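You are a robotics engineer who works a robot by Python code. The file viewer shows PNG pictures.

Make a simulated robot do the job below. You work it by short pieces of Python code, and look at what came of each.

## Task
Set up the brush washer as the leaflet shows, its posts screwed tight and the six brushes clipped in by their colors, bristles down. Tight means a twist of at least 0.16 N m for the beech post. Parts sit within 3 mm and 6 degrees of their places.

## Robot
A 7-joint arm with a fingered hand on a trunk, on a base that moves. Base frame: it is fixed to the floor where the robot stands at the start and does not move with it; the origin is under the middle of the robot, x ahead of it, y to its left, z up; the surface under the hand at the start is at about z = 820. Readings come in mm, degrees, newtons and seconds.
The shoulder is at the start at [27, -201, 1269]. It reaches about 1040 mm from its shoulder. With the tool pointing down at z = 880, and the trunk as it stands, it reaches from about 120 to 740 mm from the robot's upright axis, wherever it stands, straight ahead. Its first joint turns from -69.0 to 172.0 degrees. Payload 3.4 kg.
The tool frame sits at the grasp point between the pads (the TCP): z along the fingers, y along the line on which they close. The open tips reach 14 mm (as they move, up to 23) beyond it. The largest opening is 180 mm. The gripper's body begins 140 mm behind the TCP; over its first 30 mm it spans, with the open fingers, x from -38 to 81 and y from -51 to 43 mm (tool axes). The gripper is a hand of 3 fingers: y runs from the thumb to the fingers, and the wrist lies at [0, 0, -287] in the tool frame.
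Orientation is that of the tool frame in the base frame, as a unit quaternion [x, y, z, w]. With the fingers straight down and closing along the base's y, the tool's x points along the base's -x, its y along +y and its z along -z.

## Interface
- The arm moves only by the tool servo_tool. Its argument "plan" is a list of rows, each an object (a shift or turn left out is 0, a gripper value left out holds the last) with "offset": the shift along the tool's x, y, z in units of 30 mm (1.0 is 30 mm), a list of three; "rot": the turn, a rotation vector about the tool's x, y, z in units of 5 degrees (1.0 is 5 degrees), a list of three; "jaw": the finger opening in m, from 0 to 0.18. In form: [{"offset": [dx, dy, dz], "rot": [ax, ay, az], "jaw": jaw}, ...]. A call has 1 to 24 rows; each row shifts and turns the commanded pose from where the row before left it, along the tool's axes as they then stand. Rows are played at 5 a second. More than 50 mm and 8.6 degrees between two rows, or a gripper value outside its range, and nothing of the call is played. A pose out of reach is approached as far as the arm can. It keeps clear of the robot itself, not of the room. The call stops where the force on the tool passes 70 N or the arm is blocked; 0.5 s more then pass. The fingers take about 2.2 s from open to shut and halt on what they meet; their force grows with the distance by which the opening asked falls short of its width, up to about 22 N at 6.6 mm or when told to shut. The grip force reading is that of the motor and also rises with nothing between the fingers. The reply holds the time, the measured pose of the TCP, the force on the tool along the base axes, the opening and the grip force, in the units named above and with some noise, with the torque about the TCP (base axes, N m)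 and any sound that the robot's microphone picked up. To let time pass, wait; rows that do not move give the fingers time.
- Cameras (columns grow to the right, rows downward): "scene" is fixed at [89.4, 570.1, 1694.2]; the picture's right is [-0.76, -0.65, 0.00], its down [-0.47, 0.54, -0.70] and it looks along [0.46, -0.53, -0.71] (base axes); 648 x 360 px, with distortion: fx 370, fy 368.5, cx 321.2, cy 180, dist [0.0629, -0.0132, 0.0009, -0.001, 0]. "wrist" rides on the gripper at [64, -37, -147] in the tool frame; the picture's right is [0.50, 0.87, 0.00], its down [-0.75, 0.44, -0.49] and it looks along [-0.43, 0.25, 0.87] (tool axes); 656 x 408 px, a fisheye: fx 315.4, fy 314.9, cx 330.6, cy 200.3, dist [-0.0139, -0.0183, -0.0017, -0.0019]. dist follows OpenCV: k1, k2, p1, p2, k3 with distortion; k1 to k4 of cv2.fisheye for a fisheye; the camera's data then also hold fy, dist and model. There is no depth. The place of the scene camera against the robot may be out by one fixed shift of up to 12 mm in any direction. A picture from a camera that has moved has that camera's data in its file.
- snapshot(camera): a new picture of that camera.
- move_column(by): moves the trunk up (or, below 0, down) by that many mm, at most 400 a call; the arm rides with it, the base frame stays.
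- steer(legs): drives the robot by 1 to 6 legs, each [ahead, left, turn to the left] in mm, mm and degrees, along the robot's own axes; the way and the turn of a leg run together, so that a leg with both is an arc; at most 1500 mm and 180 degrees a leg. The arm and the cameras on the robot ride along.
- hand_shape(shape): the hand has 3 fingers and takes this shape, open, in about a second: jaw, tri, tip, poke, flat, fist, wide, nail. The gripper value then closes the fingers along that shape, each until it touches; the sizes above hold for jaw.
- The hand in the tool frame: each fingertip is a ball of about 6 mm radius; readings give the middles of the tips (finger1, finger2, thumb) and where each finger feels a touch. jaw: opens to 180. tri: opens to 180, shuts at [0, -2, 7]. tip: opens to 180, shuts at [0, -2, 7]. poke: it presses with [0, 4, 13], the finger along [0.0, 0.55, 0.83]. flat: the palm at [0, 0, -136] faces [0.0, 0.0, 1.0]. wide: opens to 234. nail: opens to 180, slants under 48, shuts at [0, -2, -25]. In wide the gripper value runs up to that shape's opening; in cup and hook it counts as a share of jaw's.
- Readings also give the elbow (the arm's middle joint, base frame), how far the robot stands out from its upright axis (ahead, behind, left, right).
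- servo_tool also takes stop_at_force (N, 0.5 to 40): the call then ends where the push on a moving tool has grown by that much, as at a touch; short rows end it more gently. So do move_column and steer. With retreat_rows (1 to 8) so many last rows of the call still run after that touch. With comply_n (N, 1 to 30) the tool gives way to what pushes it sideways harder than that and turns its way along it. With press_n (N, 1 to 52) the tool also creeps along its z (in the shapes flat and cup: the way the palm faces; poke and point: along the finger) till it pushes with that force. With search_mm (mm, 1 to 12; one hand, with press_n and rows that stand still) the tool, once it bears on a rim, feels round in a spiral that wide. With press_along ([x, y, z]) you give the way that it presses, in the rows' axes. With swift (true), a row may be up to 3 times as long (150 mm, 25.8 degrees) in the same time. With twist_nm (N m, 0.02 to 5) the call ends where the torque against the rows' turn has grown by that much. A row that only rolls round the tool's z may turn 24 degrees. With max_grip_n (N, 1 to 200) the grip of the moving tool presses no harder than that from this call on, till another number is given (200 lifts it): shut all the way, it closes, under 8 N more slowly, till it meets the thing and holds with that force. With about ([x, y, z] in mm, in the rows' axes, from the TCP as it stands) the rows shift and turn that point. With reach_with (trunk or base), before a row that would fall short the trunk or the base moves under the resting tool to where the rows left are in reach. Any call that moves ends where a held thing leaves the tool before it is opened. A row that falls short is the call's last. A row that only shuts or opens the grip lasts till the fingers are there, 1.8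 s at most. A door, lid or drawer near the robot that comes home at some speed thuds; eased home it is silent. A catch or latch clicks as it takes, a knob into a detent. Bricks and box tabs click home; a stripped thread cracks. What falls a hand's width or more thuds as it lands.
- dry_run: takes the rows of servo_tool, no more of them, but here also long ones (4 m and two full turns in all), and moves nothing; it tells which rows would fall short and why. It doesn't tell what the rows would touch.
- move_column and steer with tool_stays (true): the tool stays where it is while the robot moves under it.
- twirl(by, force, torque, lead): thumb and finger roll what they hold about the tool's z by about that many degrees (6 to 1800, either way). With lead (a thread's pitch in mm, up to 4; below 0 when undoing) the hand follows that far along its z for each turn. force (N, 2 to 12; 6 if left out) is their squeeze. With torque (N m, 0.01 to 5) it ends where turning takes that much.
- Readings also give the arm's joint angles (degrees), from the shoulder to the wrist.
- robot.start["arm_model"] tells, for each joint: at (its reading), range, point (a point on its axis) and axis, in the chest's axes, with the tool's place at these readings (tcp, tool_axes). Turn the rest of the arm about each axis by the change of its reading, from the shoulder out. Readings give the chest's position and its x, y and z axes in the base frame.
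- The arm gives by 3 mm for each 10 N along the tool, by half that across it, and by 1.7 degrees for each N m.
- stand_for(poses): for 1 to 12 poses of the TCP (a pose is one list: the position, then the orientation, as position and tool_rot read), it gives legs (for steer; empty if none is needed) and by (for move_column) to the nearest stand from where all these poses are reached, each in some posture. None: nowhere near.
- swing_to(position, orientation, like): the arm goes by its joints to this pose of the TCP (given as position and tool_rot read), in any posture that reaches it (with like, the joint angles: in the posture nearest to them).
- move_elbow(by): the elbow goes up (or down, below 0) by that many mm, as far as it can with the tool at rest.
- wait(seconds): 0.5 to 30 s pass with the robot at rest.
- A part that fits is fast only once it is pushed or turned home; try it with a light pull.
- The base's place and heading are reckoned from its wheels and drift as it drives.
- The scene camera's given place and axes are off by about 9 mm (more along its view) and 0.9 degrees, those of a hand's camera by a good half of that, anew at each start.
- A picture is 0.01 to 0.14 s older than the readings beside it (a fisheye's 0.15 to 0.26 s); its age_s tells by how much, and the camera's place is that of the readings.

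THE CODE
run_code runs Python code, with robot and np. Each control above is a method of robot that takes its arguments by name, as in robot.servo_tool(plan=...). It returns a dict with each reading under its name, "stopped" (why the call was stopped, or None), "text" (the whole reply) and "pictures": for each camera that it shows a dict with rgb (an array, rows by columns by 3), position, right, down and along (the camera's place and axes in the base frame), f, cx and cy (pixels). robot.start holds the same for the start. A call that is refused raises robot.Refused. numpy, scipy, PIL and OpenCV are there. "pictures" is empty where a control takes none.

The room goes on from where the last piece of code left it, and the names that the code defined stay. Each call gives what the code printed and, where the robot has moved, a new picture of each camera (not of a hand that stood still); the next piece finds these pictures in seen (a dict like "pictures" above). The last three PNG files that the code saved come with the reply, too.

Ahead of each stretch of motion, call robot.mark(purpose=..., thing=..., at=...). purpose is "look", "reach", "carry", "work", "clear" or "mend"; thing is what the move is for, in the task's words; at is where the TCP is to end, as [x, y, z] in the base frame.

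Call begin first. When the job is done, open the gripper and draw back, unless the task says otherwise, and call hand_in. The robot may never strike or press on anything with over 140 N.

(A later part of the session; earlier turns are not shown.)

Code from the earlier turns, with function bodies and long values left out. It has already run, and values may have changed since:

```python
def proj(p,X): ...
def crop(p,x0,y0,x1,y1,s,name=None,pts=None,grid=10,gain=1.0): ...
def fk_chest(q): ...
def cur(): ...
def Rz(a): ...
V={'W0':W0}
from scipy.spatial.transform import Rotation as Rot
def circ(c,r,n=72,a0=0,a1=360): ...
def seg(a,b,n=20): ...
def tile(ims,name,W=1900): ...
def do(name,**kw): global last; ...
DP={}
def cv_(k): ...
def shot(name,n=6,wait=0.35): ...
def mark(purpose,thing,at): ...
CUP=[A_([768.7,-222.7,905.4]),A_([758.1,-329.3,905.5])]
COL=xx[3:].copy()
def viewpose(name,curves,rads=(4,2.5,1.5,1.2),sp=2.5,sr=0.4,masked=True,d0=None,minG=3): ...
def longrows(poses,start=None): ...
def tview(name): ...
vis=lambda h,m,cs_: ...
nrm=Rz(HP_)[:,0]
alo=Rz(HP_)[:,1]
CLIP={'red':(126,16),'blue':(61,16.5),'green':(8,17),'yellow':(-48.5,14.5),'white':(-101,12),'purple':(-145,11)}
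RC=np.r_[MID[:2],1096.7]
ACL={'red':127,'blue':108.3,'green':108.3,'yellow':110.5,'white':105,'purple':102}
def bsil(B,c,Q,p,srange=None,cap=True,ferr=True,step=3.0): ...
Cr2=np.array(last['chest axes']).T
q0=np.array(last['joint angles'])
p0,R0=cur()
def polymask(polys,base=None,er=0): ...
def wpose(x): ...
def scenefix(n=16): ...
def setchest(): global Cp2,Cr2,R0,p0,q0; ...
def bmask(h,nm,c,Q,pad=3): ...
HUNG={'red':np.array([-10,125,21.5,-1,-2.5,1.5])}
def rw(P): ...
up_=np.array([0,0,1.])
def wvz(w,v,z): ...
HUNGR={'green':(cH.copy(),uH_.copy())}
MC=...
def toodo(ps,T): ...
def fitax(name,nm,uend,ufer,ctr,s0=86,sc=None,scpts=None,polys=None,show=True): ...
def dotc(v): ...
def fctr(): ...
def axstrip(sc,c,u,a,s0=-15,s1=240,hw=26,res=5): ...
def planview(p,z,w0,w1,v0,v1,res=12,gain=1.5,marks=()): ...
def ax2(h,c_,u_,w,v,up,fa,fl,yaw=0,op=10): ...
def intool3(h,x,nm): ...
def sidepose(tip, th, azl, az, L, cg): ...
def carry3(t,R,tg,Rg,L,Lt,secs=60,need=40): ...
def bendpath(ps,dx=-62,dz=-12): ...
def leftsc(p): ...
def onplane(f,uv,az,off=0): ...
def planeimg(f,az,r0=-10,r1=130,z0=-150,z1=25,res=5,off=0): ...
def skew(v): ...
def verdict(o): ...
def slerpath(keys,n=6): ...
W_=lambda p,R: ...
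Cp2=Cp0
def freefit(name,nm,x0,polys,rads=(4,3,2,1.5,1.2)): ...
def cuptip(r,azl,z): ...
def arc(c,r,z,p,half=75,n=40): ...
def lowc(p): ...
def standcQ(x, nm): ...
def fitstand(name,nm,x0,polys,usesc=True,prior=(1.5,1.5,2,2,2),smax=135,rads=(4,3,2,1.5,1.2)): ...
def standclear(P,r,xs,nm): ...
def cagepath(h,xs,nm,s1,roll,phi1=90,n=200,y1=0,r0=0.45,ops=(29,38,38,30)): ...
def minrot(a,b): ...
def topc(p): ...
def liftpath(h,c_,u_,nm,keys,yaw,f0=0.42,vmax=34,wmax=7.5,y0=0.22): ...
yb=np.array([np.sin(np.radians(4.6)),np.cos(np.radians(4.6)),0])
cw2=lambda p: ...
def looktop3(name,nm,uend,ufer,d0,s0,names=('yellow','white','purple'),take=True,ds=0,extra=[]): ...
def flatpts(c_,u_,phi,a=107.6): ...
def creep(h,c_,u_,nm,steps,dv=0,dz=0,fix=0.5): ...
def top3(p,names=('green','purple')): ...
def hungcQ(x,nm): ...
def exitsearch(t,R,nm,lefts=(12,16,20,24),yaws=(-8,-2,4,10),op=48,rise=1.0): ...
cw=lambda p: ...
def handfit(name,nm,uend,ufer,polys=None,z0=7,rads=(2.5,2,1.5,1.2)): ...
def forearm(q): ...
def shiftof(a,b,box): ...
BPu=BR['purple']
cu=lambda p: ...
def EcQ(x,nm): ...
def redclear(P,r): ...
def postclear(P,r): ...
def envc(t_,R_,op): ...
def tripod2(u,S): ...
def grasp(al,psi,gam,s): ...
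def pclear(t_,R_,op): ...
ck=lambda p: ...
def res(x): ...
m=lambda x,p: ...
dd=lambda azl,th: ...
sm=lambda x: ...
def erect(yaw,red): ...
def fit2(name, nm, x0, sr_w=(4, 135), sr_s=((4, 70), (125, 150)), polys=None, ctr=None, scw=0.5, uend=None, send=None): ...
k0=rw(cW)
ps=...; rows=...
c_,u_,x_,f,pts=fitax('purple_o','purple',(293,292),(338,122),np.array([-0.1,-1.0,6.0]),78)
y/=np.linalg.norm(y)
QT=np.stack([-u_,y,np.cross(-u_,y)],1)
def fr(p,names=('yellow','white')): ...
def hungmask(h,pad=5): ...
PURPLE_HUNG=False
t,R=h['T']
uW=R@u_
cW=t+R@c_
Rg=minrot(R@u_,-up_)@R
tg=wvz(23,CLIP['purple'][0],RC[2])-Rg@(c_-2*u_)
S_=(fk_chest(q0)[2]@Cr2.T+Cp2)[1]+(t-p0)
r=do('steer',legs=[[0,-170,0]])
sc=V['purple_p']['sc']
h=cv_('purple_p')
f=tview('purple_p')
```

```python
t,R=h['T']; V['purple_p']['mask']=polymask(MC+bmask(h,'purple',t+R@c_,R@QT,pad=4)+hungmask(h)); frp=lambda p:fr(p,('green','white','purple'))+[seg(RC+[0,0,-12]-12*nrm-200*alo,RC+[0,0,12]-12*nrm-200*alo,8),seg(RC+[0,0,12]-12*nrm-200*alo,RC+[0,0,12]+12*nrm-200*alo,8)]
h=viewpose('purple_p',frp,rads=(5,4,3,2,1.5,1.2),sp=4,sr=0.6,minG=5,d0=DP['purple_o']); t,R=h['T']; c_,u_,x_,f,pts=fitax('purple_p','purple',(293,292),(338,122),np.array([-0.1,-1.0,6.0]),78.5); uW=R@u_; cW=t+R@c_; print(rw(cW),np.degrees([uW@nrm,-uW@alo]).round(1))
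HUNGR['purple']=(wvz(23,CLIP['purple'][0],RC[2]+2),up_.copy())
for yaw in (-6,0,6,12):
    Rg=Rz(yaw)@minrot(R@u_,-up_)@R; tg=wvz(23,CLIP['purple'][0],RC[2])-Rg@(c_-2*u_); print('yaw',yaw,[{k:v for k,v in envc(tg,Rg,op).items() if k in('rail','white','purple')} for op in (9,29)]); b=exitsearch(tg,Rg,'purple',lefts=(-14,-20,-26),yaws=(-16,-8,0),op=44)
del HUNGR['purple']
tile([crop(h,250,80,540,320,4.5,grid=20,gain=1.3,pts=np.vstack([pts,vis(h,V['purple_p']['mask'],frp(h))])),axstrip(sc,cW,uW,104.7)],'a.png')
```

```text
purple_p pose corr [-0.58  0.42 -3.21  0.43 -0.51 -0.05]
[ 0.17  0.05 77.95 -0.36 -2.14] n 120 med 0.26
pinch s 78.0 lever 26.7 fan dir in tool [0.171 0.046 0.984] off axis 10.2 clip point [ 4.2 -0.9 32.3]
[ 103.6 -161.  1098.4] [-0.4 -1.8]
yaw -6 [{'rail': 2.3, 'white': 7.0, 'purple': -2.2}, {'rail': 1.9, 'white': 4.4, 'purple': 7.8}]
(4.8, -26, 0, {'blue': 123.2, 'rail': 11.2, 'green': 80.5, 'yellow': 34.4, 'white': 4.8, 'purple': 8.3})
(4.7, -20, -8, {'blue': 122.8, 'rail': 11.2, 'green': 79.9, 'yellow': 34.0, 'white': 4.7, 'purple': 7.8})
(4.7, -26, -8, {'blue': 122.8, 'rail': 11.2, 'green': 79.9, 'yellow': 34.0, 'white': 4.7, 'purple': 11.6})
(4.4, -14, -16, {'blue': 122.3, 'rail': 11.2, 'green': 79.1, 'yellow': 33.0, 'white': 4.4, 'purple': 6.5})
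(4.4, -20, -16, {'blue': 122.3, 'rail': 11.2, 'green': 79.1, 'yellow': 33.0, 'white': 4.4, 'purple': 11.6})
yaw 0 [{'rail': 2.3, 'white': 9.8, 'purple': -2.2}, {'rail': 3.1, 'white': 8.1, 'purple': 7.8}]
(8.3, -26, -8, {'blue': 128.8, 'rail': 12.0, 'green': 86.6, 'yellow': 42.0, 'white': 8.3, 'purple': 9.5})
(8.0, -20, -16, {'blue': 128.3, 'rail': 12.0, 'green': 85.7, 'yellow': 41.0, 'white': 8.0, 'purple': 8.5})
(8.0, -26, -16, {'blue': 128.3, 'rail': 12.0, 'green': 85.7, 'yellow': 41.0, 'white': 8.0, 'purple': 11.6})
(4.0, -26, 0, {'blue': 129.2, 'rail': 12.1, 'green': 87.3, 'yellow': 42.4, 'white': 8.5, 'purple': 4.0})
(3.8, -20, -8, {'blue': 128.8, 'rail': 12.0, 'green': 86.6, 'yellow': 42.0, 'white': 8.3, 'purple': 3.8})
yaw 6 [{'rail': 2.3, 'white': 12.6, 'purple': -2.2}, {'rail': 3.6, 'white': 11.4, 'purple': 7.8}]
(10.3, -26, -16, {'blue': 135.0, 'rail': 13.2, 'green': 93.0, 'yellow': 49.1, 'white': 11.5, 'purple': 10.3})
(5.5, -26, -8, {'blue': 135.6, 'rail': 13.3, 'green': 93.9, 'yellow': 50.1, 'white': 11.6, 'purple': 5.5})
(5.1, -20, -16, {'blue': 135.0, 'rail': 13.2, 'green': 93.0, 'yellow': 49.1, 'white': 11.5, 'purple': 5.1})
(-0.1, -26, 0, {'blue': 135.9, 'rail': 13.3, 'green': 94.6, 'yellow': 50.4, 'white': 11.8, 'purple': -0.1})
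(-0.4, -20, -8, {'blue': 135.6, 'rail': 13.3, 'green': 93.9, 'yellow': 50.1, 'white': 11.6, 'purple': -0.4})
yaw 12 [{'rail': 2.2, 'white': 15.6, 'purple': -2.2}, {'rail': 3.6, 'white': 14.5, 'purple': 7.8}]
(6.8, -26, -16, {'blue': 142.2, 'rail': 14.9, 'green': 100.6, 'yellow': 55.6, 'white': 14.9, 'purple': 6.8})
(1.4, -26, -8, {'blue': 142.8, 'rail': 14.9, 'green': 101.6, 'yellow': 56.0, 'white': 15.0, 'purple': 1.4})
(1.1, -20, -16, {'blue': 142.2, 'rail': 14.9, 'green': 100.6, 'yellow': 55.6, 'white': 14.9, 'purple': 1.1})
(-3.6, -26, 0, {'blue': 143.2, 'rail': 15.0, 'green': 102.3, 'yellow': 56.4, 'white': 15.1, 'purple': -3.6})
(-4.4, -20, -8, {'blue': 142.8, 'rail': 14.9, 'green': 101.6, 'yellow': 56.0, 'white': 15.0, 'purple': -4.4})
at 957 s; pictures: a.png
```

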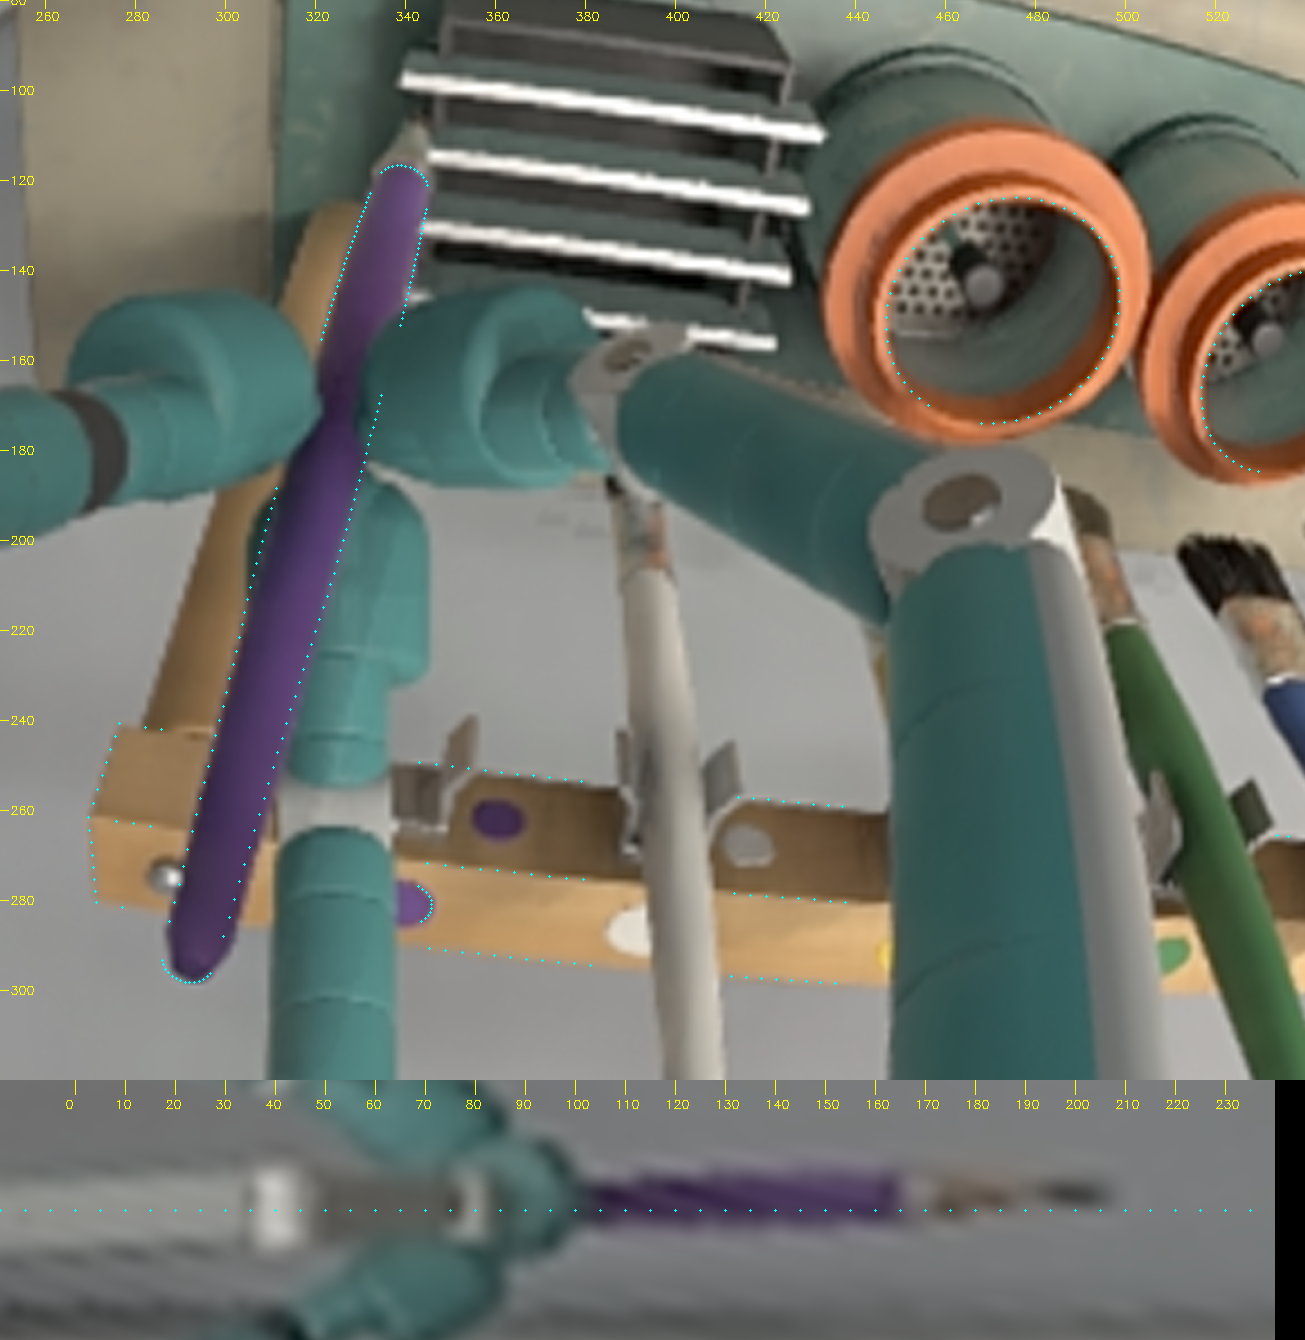

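```python
ACL['purple']=102.7; setchest(); cc=c_-2*u_
rows,ps=ax2(h,cc,u_,35,CLIP['purple'][0],0.4,[.07,.15,.21,.21,.16,.11,.06,.03],[.12,.24,.28,.2,.1,.06,0,0],yaw=4); t,R=h['T']; print([min(envc(t_,R_,9).values()) for t_,R_ in ps],robot.dry_run(plan=rows)['text'][:30])
mark('carry','purple brush',toodo(ps,(t,R))[-1][0]); r=do('servo_tool',plan=rows)
def lookp(name,d0,take=True,uend=(293,292),ufer=(338,122)):
    if take: shot(name,14,wait=0.4); V[name]['sc']=scenefix()
    sc=V[name]['sc']; sc['position']=np.array(V['green_a']['sc']['position']); DP[name]=np.array(d0); h=cv_(name)
    c_,u_,x_,f,pts=fitax(name,'purple',uend,ufer,np.array([-0.1,-1.0,6.0]),78.3); t,R=h['T']; y=np.cross(u_,[1,0,0]); y/=np.linalg.norm(y); QT=np.stack([-u_,y,np.cross(-u_,y)],1)
    V[name]['mask']=polymask(MC+bmask(h,'purple',t+R@c_,R@QT,pad=4)+hungmask(h,3)); h=viewpose(name,frp,rads=(4,3,2,1.5,1.2),sp=4,sr=0.5,minG=5,d0=d0); t,R=h['T']; uW=R@u_; cW=t+R@(c_-2*u_)
    print('clip pt w,v,up',(rw(cW)-[0,CLIP['purple'][0],RC[2]]).round(1),'top toward me/left',np.degrees([uW@nrm,-uW@alo]).round(1))
    tile([crop(h,230,80,540,320,4.2,grid=20,gain=1.3,pts=np.vstack([pts,vis(h,V[name]['mask'],frp(h))])),crop(sc,340,0,400,90,8,grid=10,gain=1.4),axstrip(sc,cW,uW,102.7)],'a.png'); return h,c_,u_
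h,c_,u_=lookp('purple_q',DP['purple_p'])
```

```text
advance 68.6 left 15.1 up -3.3 turn 4.4 [{'blue': 140.0, 'rail': 4.2, 'green': 100.4, 'yellow': 58.1, 'white': 21.1}, {'blue': 139.3, 'rail': 3.5, 'green': 99.4, 'yellow': 56.5, 'white': 20.0}]
[39.6, 30.3, 18.3, 9.6, 7.9, 6.5, 4.3, 3.6] every row is in reach
fingerti
t 959.3 stopped: None | pos [753.1, -469.6, 1129.5] z [ 0.121 -0.126 -0.985] y [ 0.459  0.887 -0.057] F [-0.3, -0.3, 0.4] T [-0.01, 0.01, 0.02] open 9.8 gf 4.9
   q [96.7, 41.2, -68.2, 45.6, -113.0, 103.1, 113.3] tips [[8.1, 4.3, 5.8], [-6.5, 3.8, 5.9], [-0.5, -9.8, 6.8]]
    {'touch': [[3.7, 1.2, 6.9], [-4.5, 1.8, 5.5], [1.2, -5.9, 5.9]], "joints allow a turn about the tool's z of": [60.0, -280.0]}
scene shift [ 0.41 -1.47]
[ 0.17  0.06 82.44 -0.55 -2.08] n 117 med 0.27
pinch s 82.4 lever 22.3 fan dir in tool [0.168 0.055 0.984] off axis 10.2 clip point [ 3.2 -0.9 27.9]
purple_q pose corr [-2.06  0.87 -2.01  0.52 -0.4   0.07]
clip pt w,v,up [38.4  0.8  5. ] top toward me/left [ 0.3 -0.4]
at 959 s; pictures: scene, wrist, a.png
```

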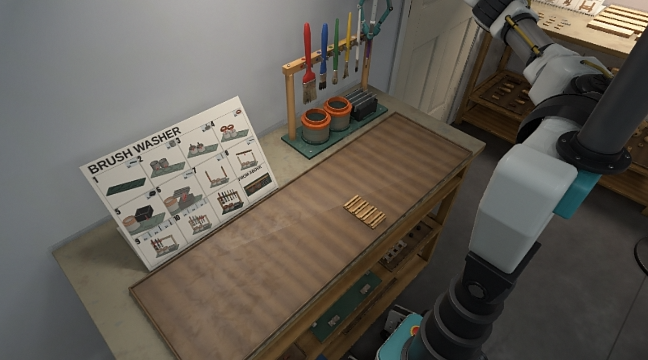

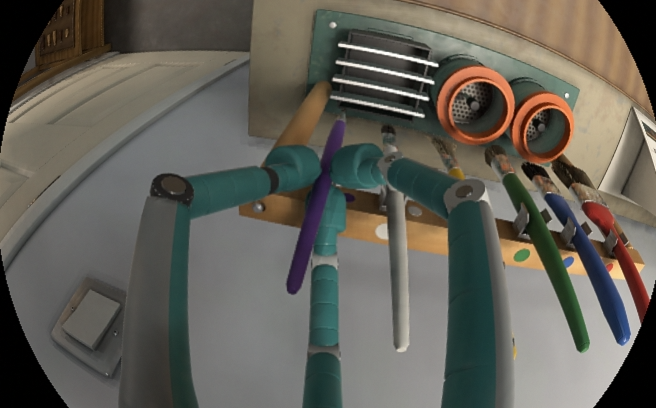

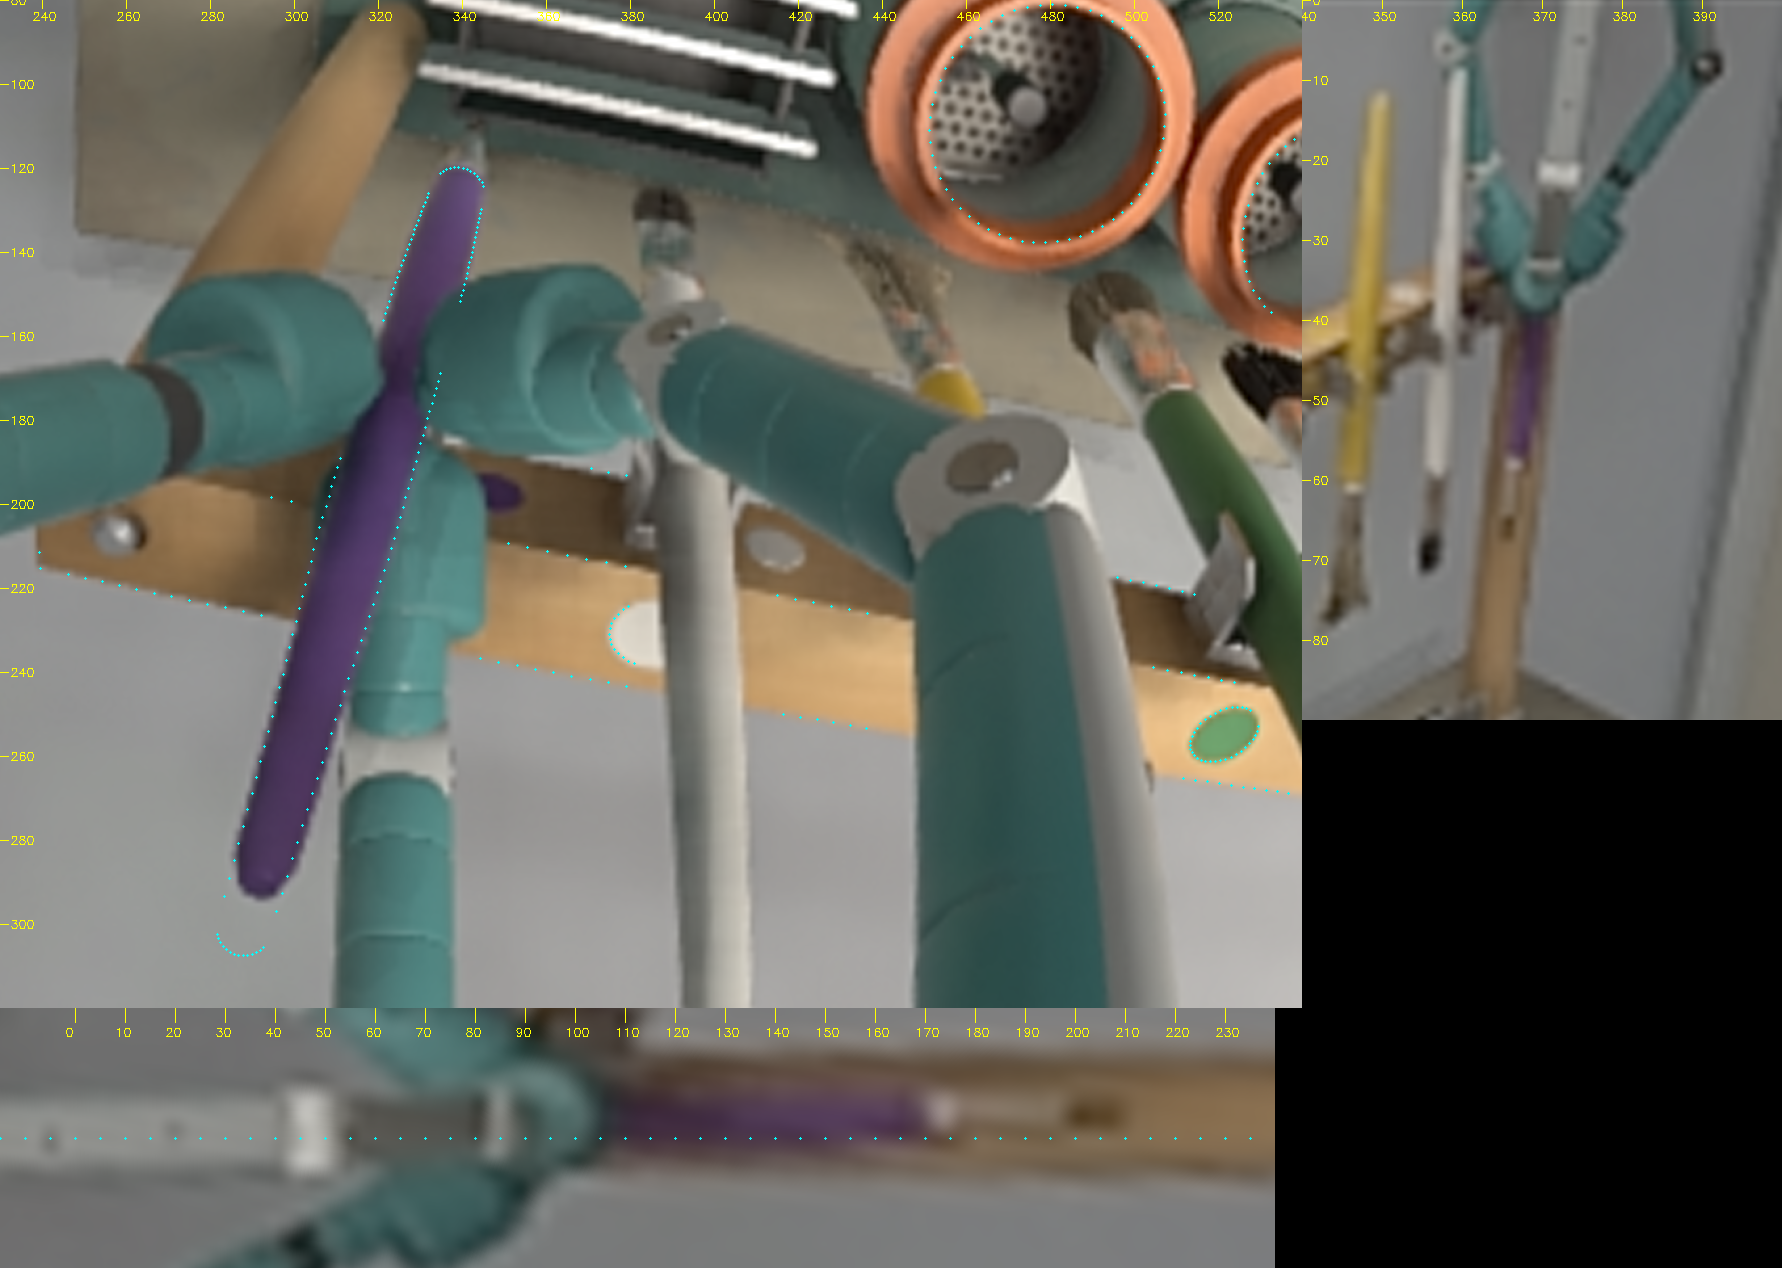

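```python
h,c_,u_=lookp('purple_q',DP['purple_q'],take=False,uend=(293.3,286.5),ufer=(338.5,124.5))
```

```text
[ 0.14  0.06 77.84 -0.3  -2.15] n 125 med 0.23
pinch s 77.8 lever 26.9 fan dir in tool [0.142 0.061 0.988] off axis 8.9 clip point [ 3.5 -0.5 32.5]
purple_q pose corr [-2.16  0.89 -1.91  0.51 -0.42  0.05]
clip pt w,v,up [38.   0.8  0.5] top toward me/left [ 1.8 -0.2]
at 959 s; pictures: a.png
```

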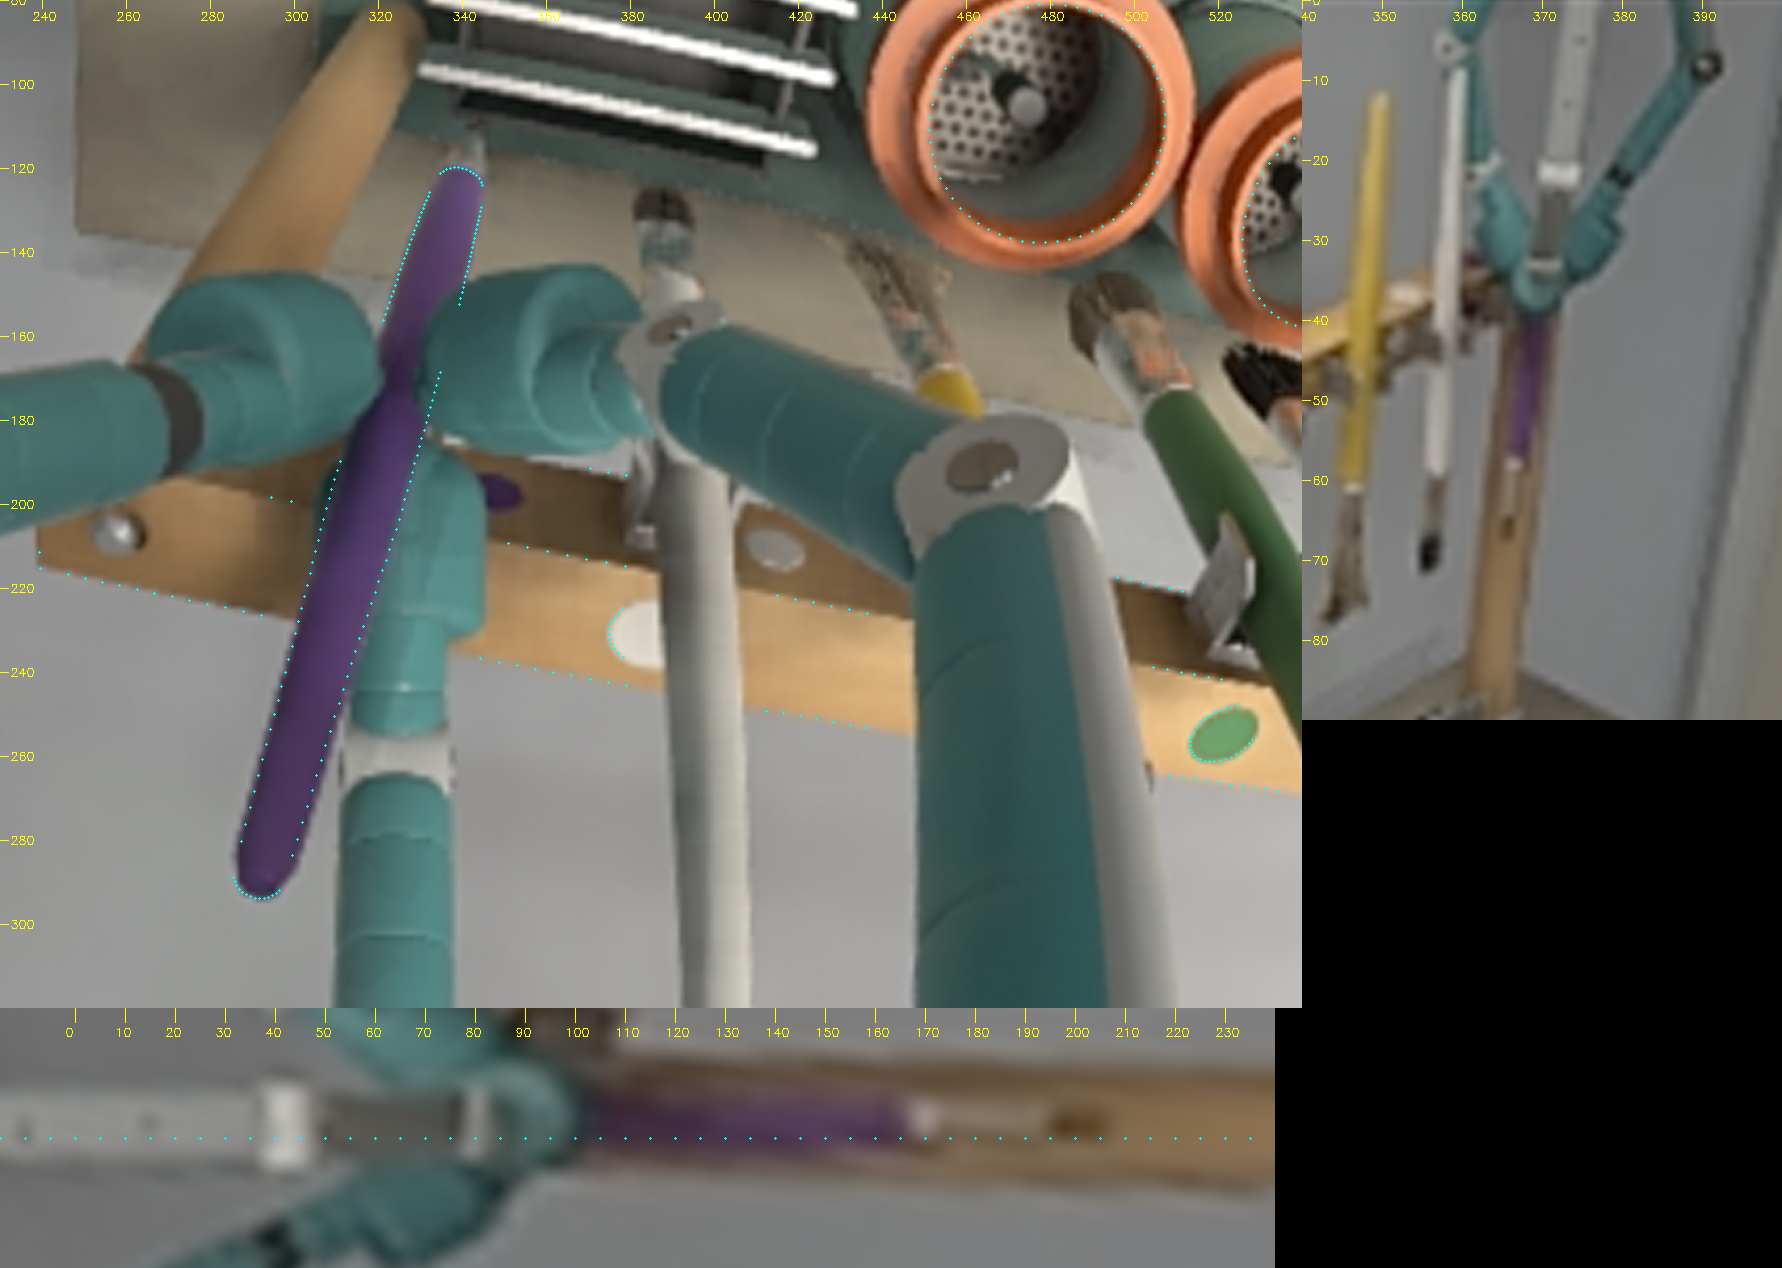

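```python
setchest(); t,R=h['T']; rows,ps=creep(h,c_-2*u_,u_,'purple',[3.5,2.7,1.8,1.2,.9,.7,.6,.5,.5,.5,.4,.4,.4,.4,.4],dv=-0.7,dz=0.0,fix=0.3)
mark('work','purple brush',toodo(ps,(t,R))[-1][0]); r=do('servo_tool',plan=rows,stop_at_force=1.4); print([l for l in r['text'].split('\n') if 'heard' in l])
shot('purple_r',14,wait=0.4); V['purple_r']['sc']=scenefix(); tile([crop(cv_('purple_r'),250,90,400,320,4.5,grid=20,gain=1.3),crop(V['purple_r']['sc'],340,0,400,90,10,grid=10,gain=1.4)],'a.png')
```

```text
t 962.8 stopped: None | pos [770.8, -471.6, 1130.4] z [ 0.107 -0.126 -0.986] y [ 0.458  0.887 -0.064] F [-1.1, 1.1, -1.0] T [0.0, 0.02, 0.01] open 9.9 gf 4.1
   q [98.1, 37.0, -68.8, 37.0, -114.4, 101.9, 109.2] tips [[8.1, 4.3, 5.8], [-6.5, 3.8, 5.9], [-0.5, -9.8, 6.8]]
    {'touch': [[4.6, 0.9, 7.0], [-3.9, 0.7, 5.1], [-0.4, -7.1, 8.1]], "joints allow a turn about the tool's z of": [60.0, -280.0]}
[]
scene shift [ 0.41 -1.62]
at 963 s; pictures: scene, wrist, a.png
```

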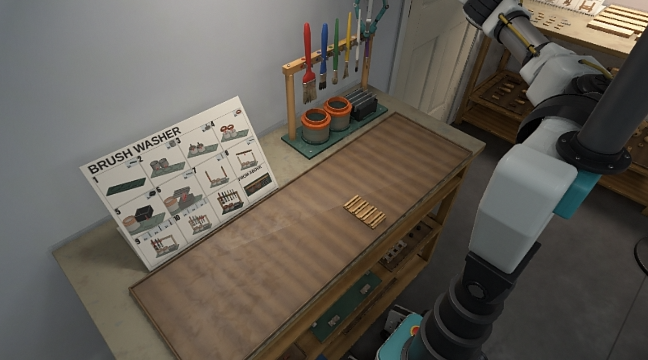

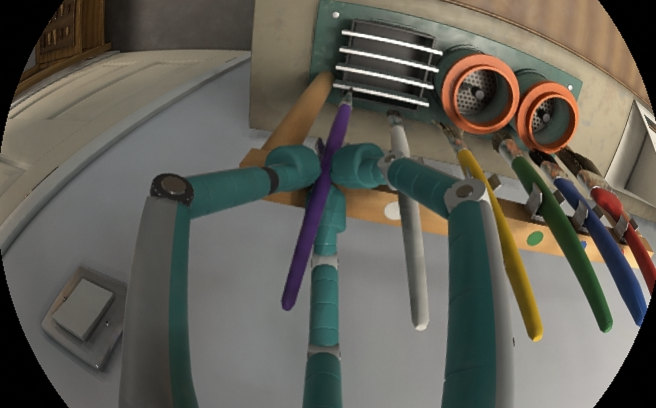

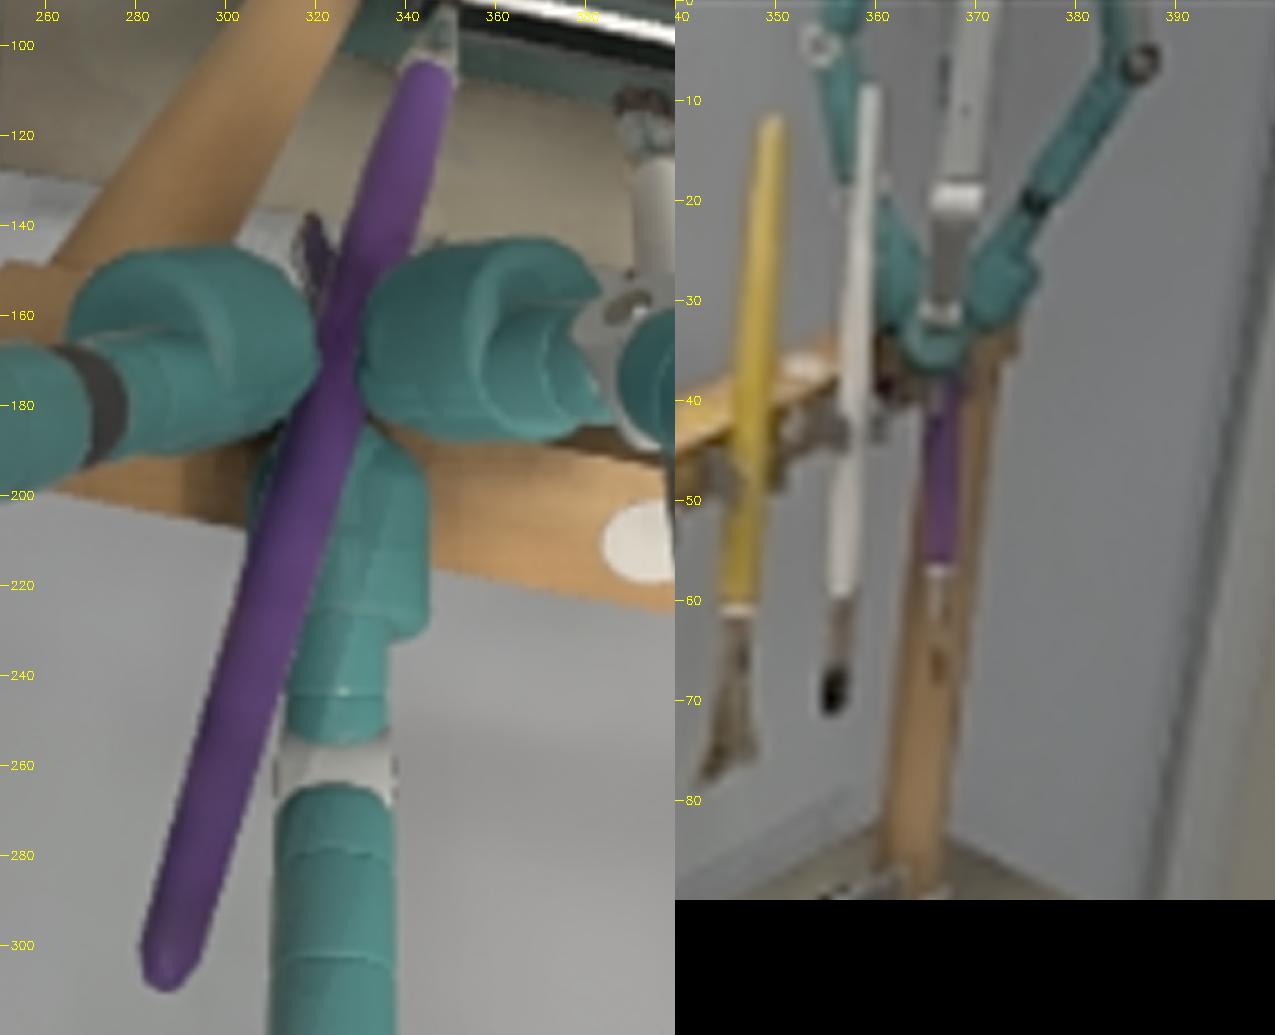

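```python
h,c_,u_=lookp('purple_r',DP['purple_q'],take=False,uend=(287.5,303),ufer=(345,108)); t,R=h['T']; print('pinch',rw(t+R@[-0.2,-2,6]),envc(t,R,9))
cW=t+R@(c_-2*u_); uW=R@u_
for dz in (7,0,-7): print(dz,rw(cW+uW*((RC[2]+dz-cW[2])/uW[2])))
tile([planview(h,RC[2]-7,5,50,-170,-120,marks=[tuple(rw(cW+uW*((RC[2]-7-cW[2])/uW[2]))[:2]),(23,-145.9),(31,-145.9-9),(31,-145.9+9)]),planview(cv_('white_y'),RC[2]+7,5,50,-170,-120,marks=[(23,-145.9)])],'b.png')
```

```text
[ 0.32  0.02 77.76 -0.3  -2.09] n 132 med 0.3
pinch s 77.8 lever 26.9 fan dir in tool [0.309 0.016 0.951] off axis 18.0 clip point [ 8.  -1.7 31.6]
purple_r pose corr [-0.97  1.84 -1.89  0.33 -0.44 -0.04]
clip pt w,v,up [24.2  0.1  0.5] top toward me/left [-8.9 -1.4]
pinch [  20.4 -146.3 1121.8] {'blue': 134.8, 'rail': 2.4, 'green': 93.0, 'yellow': 45.3, 'white': 10.4, 'red': 200.9, 'ring': 208.6, 'post': 31.4}
7 [  23.2 -145.9 1103.7]
0 [  24.3 -145.8 1096.7]
-7 [  25.4 -145.6 1089.7]
at 963 s; pictures: a.png, b.png
```

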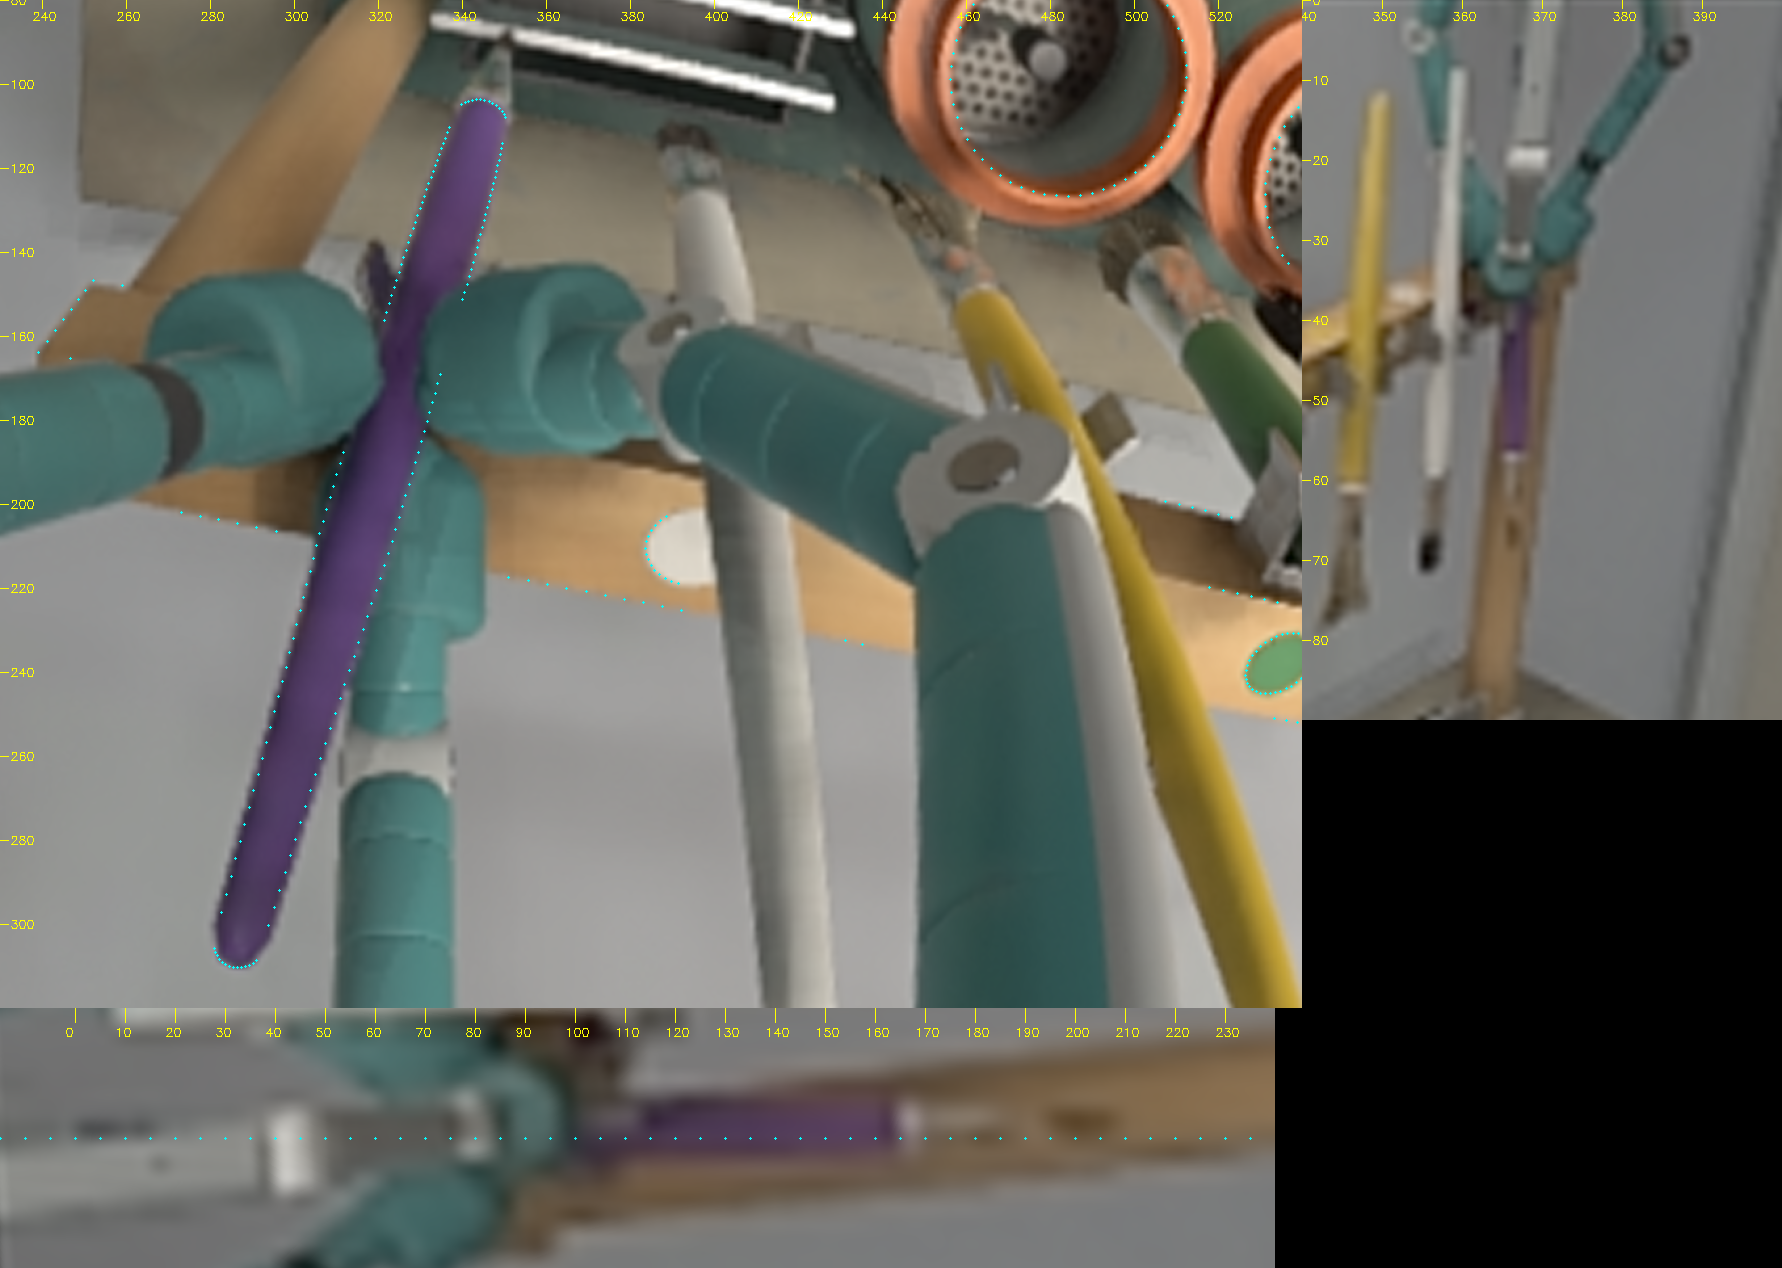

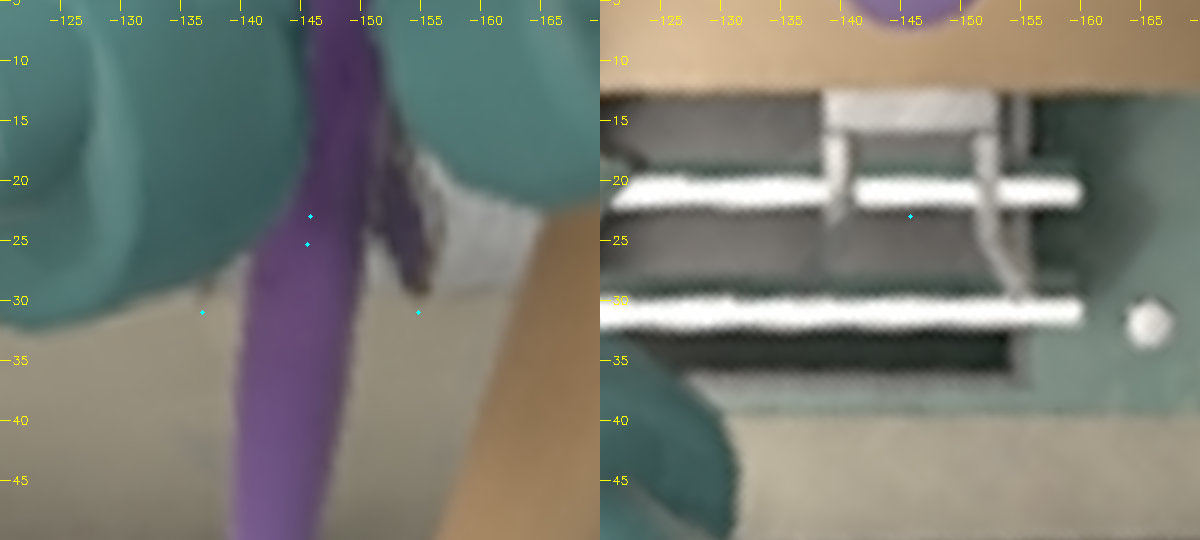

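```python
setchest(); t,R=h['T']; cc=c_-2*u_; c0=t+R@cc; rv=Rot.from_matrix(minrot(R@u_,-up_)).as_rotvec(); ps=[(t,R)]
for a,b in zip(np.cumsum([.1,.16,.18,.18,.16,.12,.06,.04,0,0]),np.cumsum([0,0,.1,.2,.3,.3,.3,.3,.3,.3])):
    Rk=Rot.from_rotvec(rv*a).as_matrix()@R; ps.append((c0+nrm*b+alo*0.3*a-up_*0.3*a-Rk@cc,Rk))
print(envc(*ps[-1],9)); rows=longrows(ps,(t,R)); mark('work','purple brush',toodo(ps,(t,R))[-1][0]); r=do('servo_tool',plan=rows,stop_at_force=2.5,max_grip_n=8); print([l for l in r['text'].split('\n') if 'heard' in l])
shot('purple_s',14,wait=0.4); V['purple_s']['sc']=scenefix(); tile([crop(cv_('purple_s'),250,80,400,330,4.5,grid=20,gain=1.3),crop(V['purple_s']['sc'],340,0,400,90,10,grid=10,gain=1.4)],'a.png')
```

```text
{'blue': 135.9, 'rail': 1.0, 'green': 94.8, 'yellow': 50.5, 'white': 11.0, 'red': 201.0, 'ring': 206.5, 'post': 32.0}
t 965.4 stopped: stopped in row 10: the force on the tool changed by as much as was asked; the commanded pose now lies on the row's line, as far along as the tool got | pos [766.4, -469.8, 1131.1] z [ 0.258 -0.162 -0.953] y [ 0.46   0.887 -0.026] F [1.2, -0.2, 0.8] T [0.0, -0.01, 0.01] open 10.1 gf 6.4
   q [94.5, 45.8, -67.3, 55.9, -113.6, 96.9, 118.7] tips [[6.1, 4.0, 5.4], [-8.6, 3.0, 6.2], [0.0, -10.3, 5.3]]
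    {'touch': [[3.8, -0.1, 6.5], [-4.8, -0.2, 5.8], [0.5, -5.9, 7.2]], "joints allow a turn about the tool's z of": [50.0, -290.0], 'heard': 'snap', 'stopped in row 10': "the force on the tool changed by as much as was asked; the commanded pose now lies on the row's line, as far along as the tool got"}
['heard: snap']
scene shift [ 0.31 -1.53]
at 965 s; pictures: scene, wrist, a.png
```

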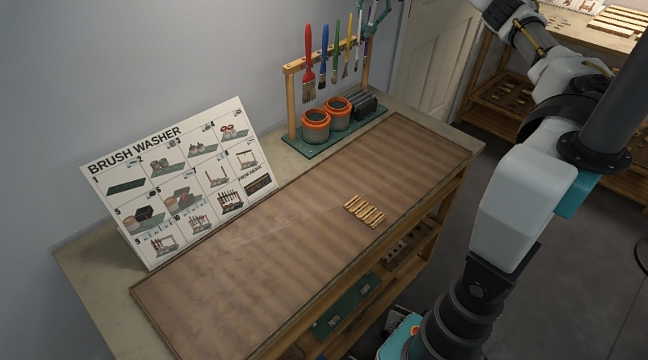

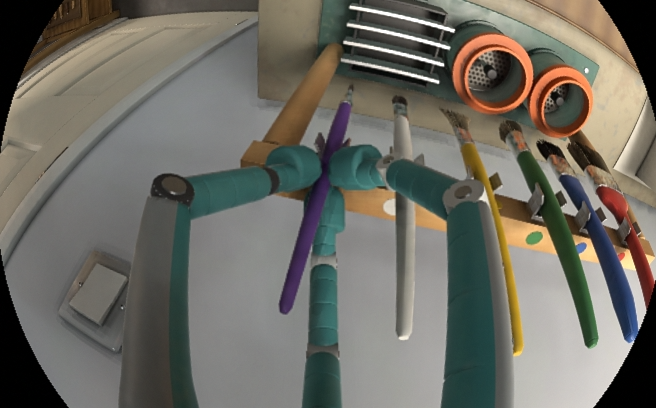

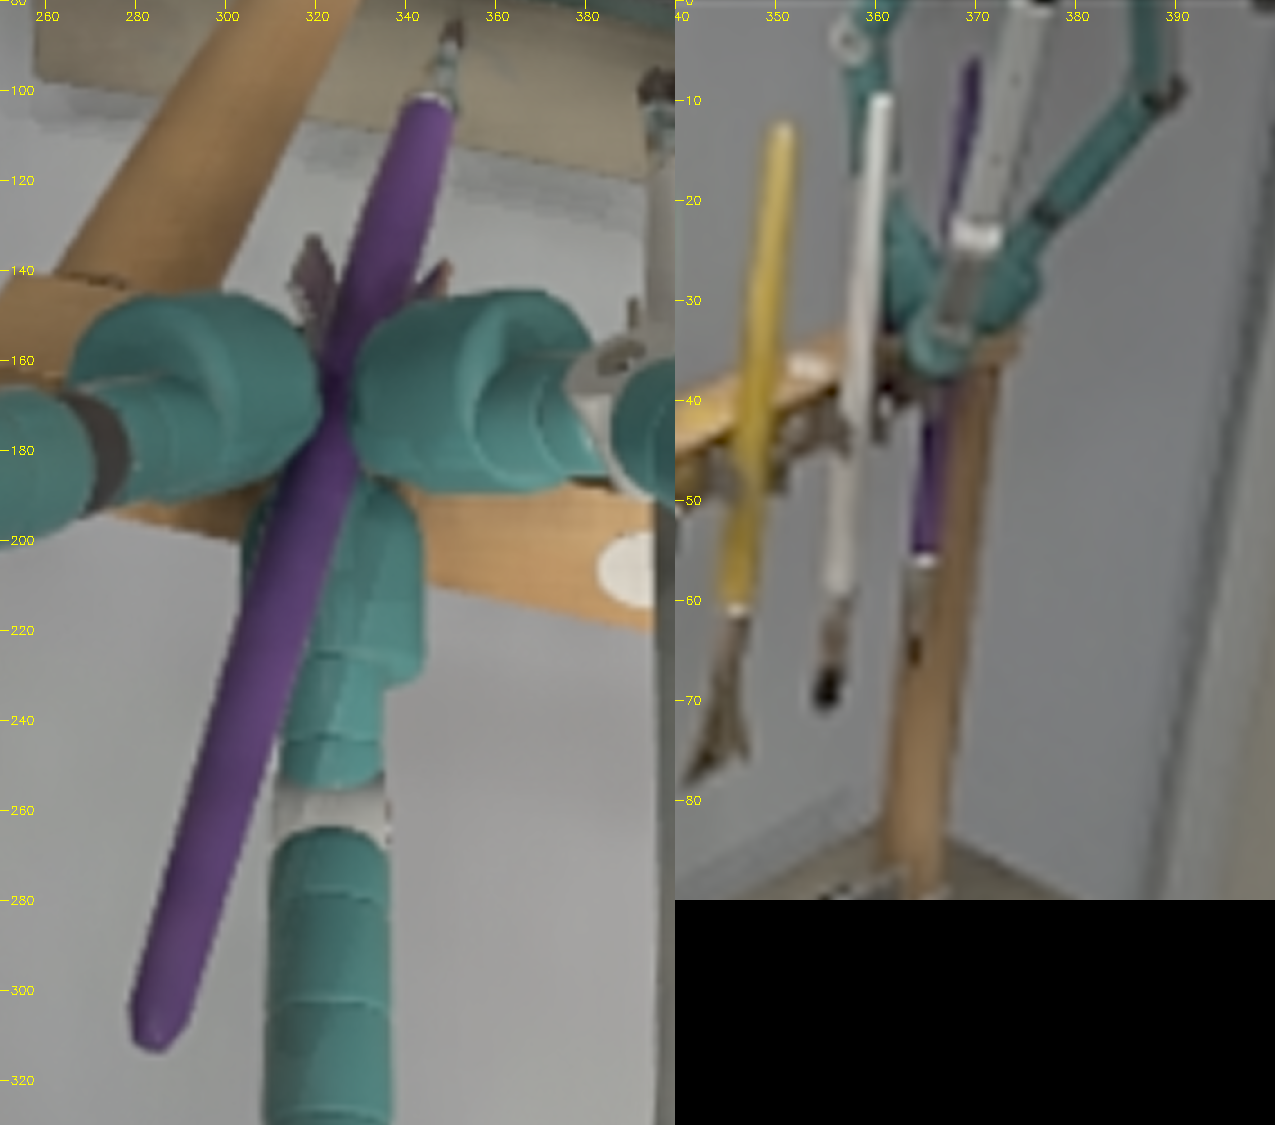

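```python
mark('clear','purple brush',cur()[0]); r=do('servo_tool',plan=[{},{}],max_grip_n=1.2); print([l for l in r['text'].split('\n') if 'heard' in l])
r=do('servo_tool',plan=[{'jaw':0.014},{'jaw':0.019},{'jaw':0.024},{'jaw':0.028}]); print([l for l in r['text'].split('\n') if 'heard' in l])
h=shot('purple_t',14,wait=0.4); V['purple_t']['sc']=scenefix(); sc=V['purple_t']['sc']; sc['position']=np.array(V['green_a']['sc']['position'])
tile([crop(h,230,60,480,340,3.8,grid=20,gain=1.3),crop(sc,340,0,390,90,9,grid=10,gain=1.4),crop(V['purple_p']['sc'],340,0,390,90,9,grid=10,gain=1.4)],'a.png')
```

```text
t 966.4 stopped: None | pos [766.1, -469.7, 1130.7] z [ 0.257 -0.164 -0.952] y [ 0.462  0.886 -0.028] F [0.4, -0.6, 1.0] T [-0.04, -0.01, -0.03] open 9.7 gf 1.2
   q [94.5, 45.9, -67.3, 56.0, -113.5, 96.9, 118.7] tips [[9.1, 4.4, 6.6], [-8.2, 3.7, 7.3], [-0.7, -10.8, 7.5]]
    {'mean force': [0.36, -0.83, 1.32], 'touch': [None, [-3.4, 0.9, 6.3], [0.7, -6.3, 7.1]], "joints allow a turn about the tool's z of": [50.0, -290.0], 'heard': 'pop'}
['heard: pop']
t 968.4 stopped: None | pos [766.3, -469.7, 1130.6] z [ 0.258 -0.16  -0.953] y [ 0.462  0.887 -0.024] F [-0.3, 0.8, -0.5] T [0.0, -0.02, -0.03] open 27.0 gf 0.1
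   q [94.4, 45.9, -67.3, 56.0, -113.5, 96.9, 118.7] tips [[18.6, 10.0, 6.9], [-17.3, 9.8, 7.3], [-0.3, -20.9, 7.5]]
    {'mean force': [-0.02, -0.12, 0.21], "joints allow a turn about the tool's z of": [50.0, -290.0]}
[]
scene shift [ 0.32 -1.46]
at 968 s; pictures: scene, wrist, a.png
```

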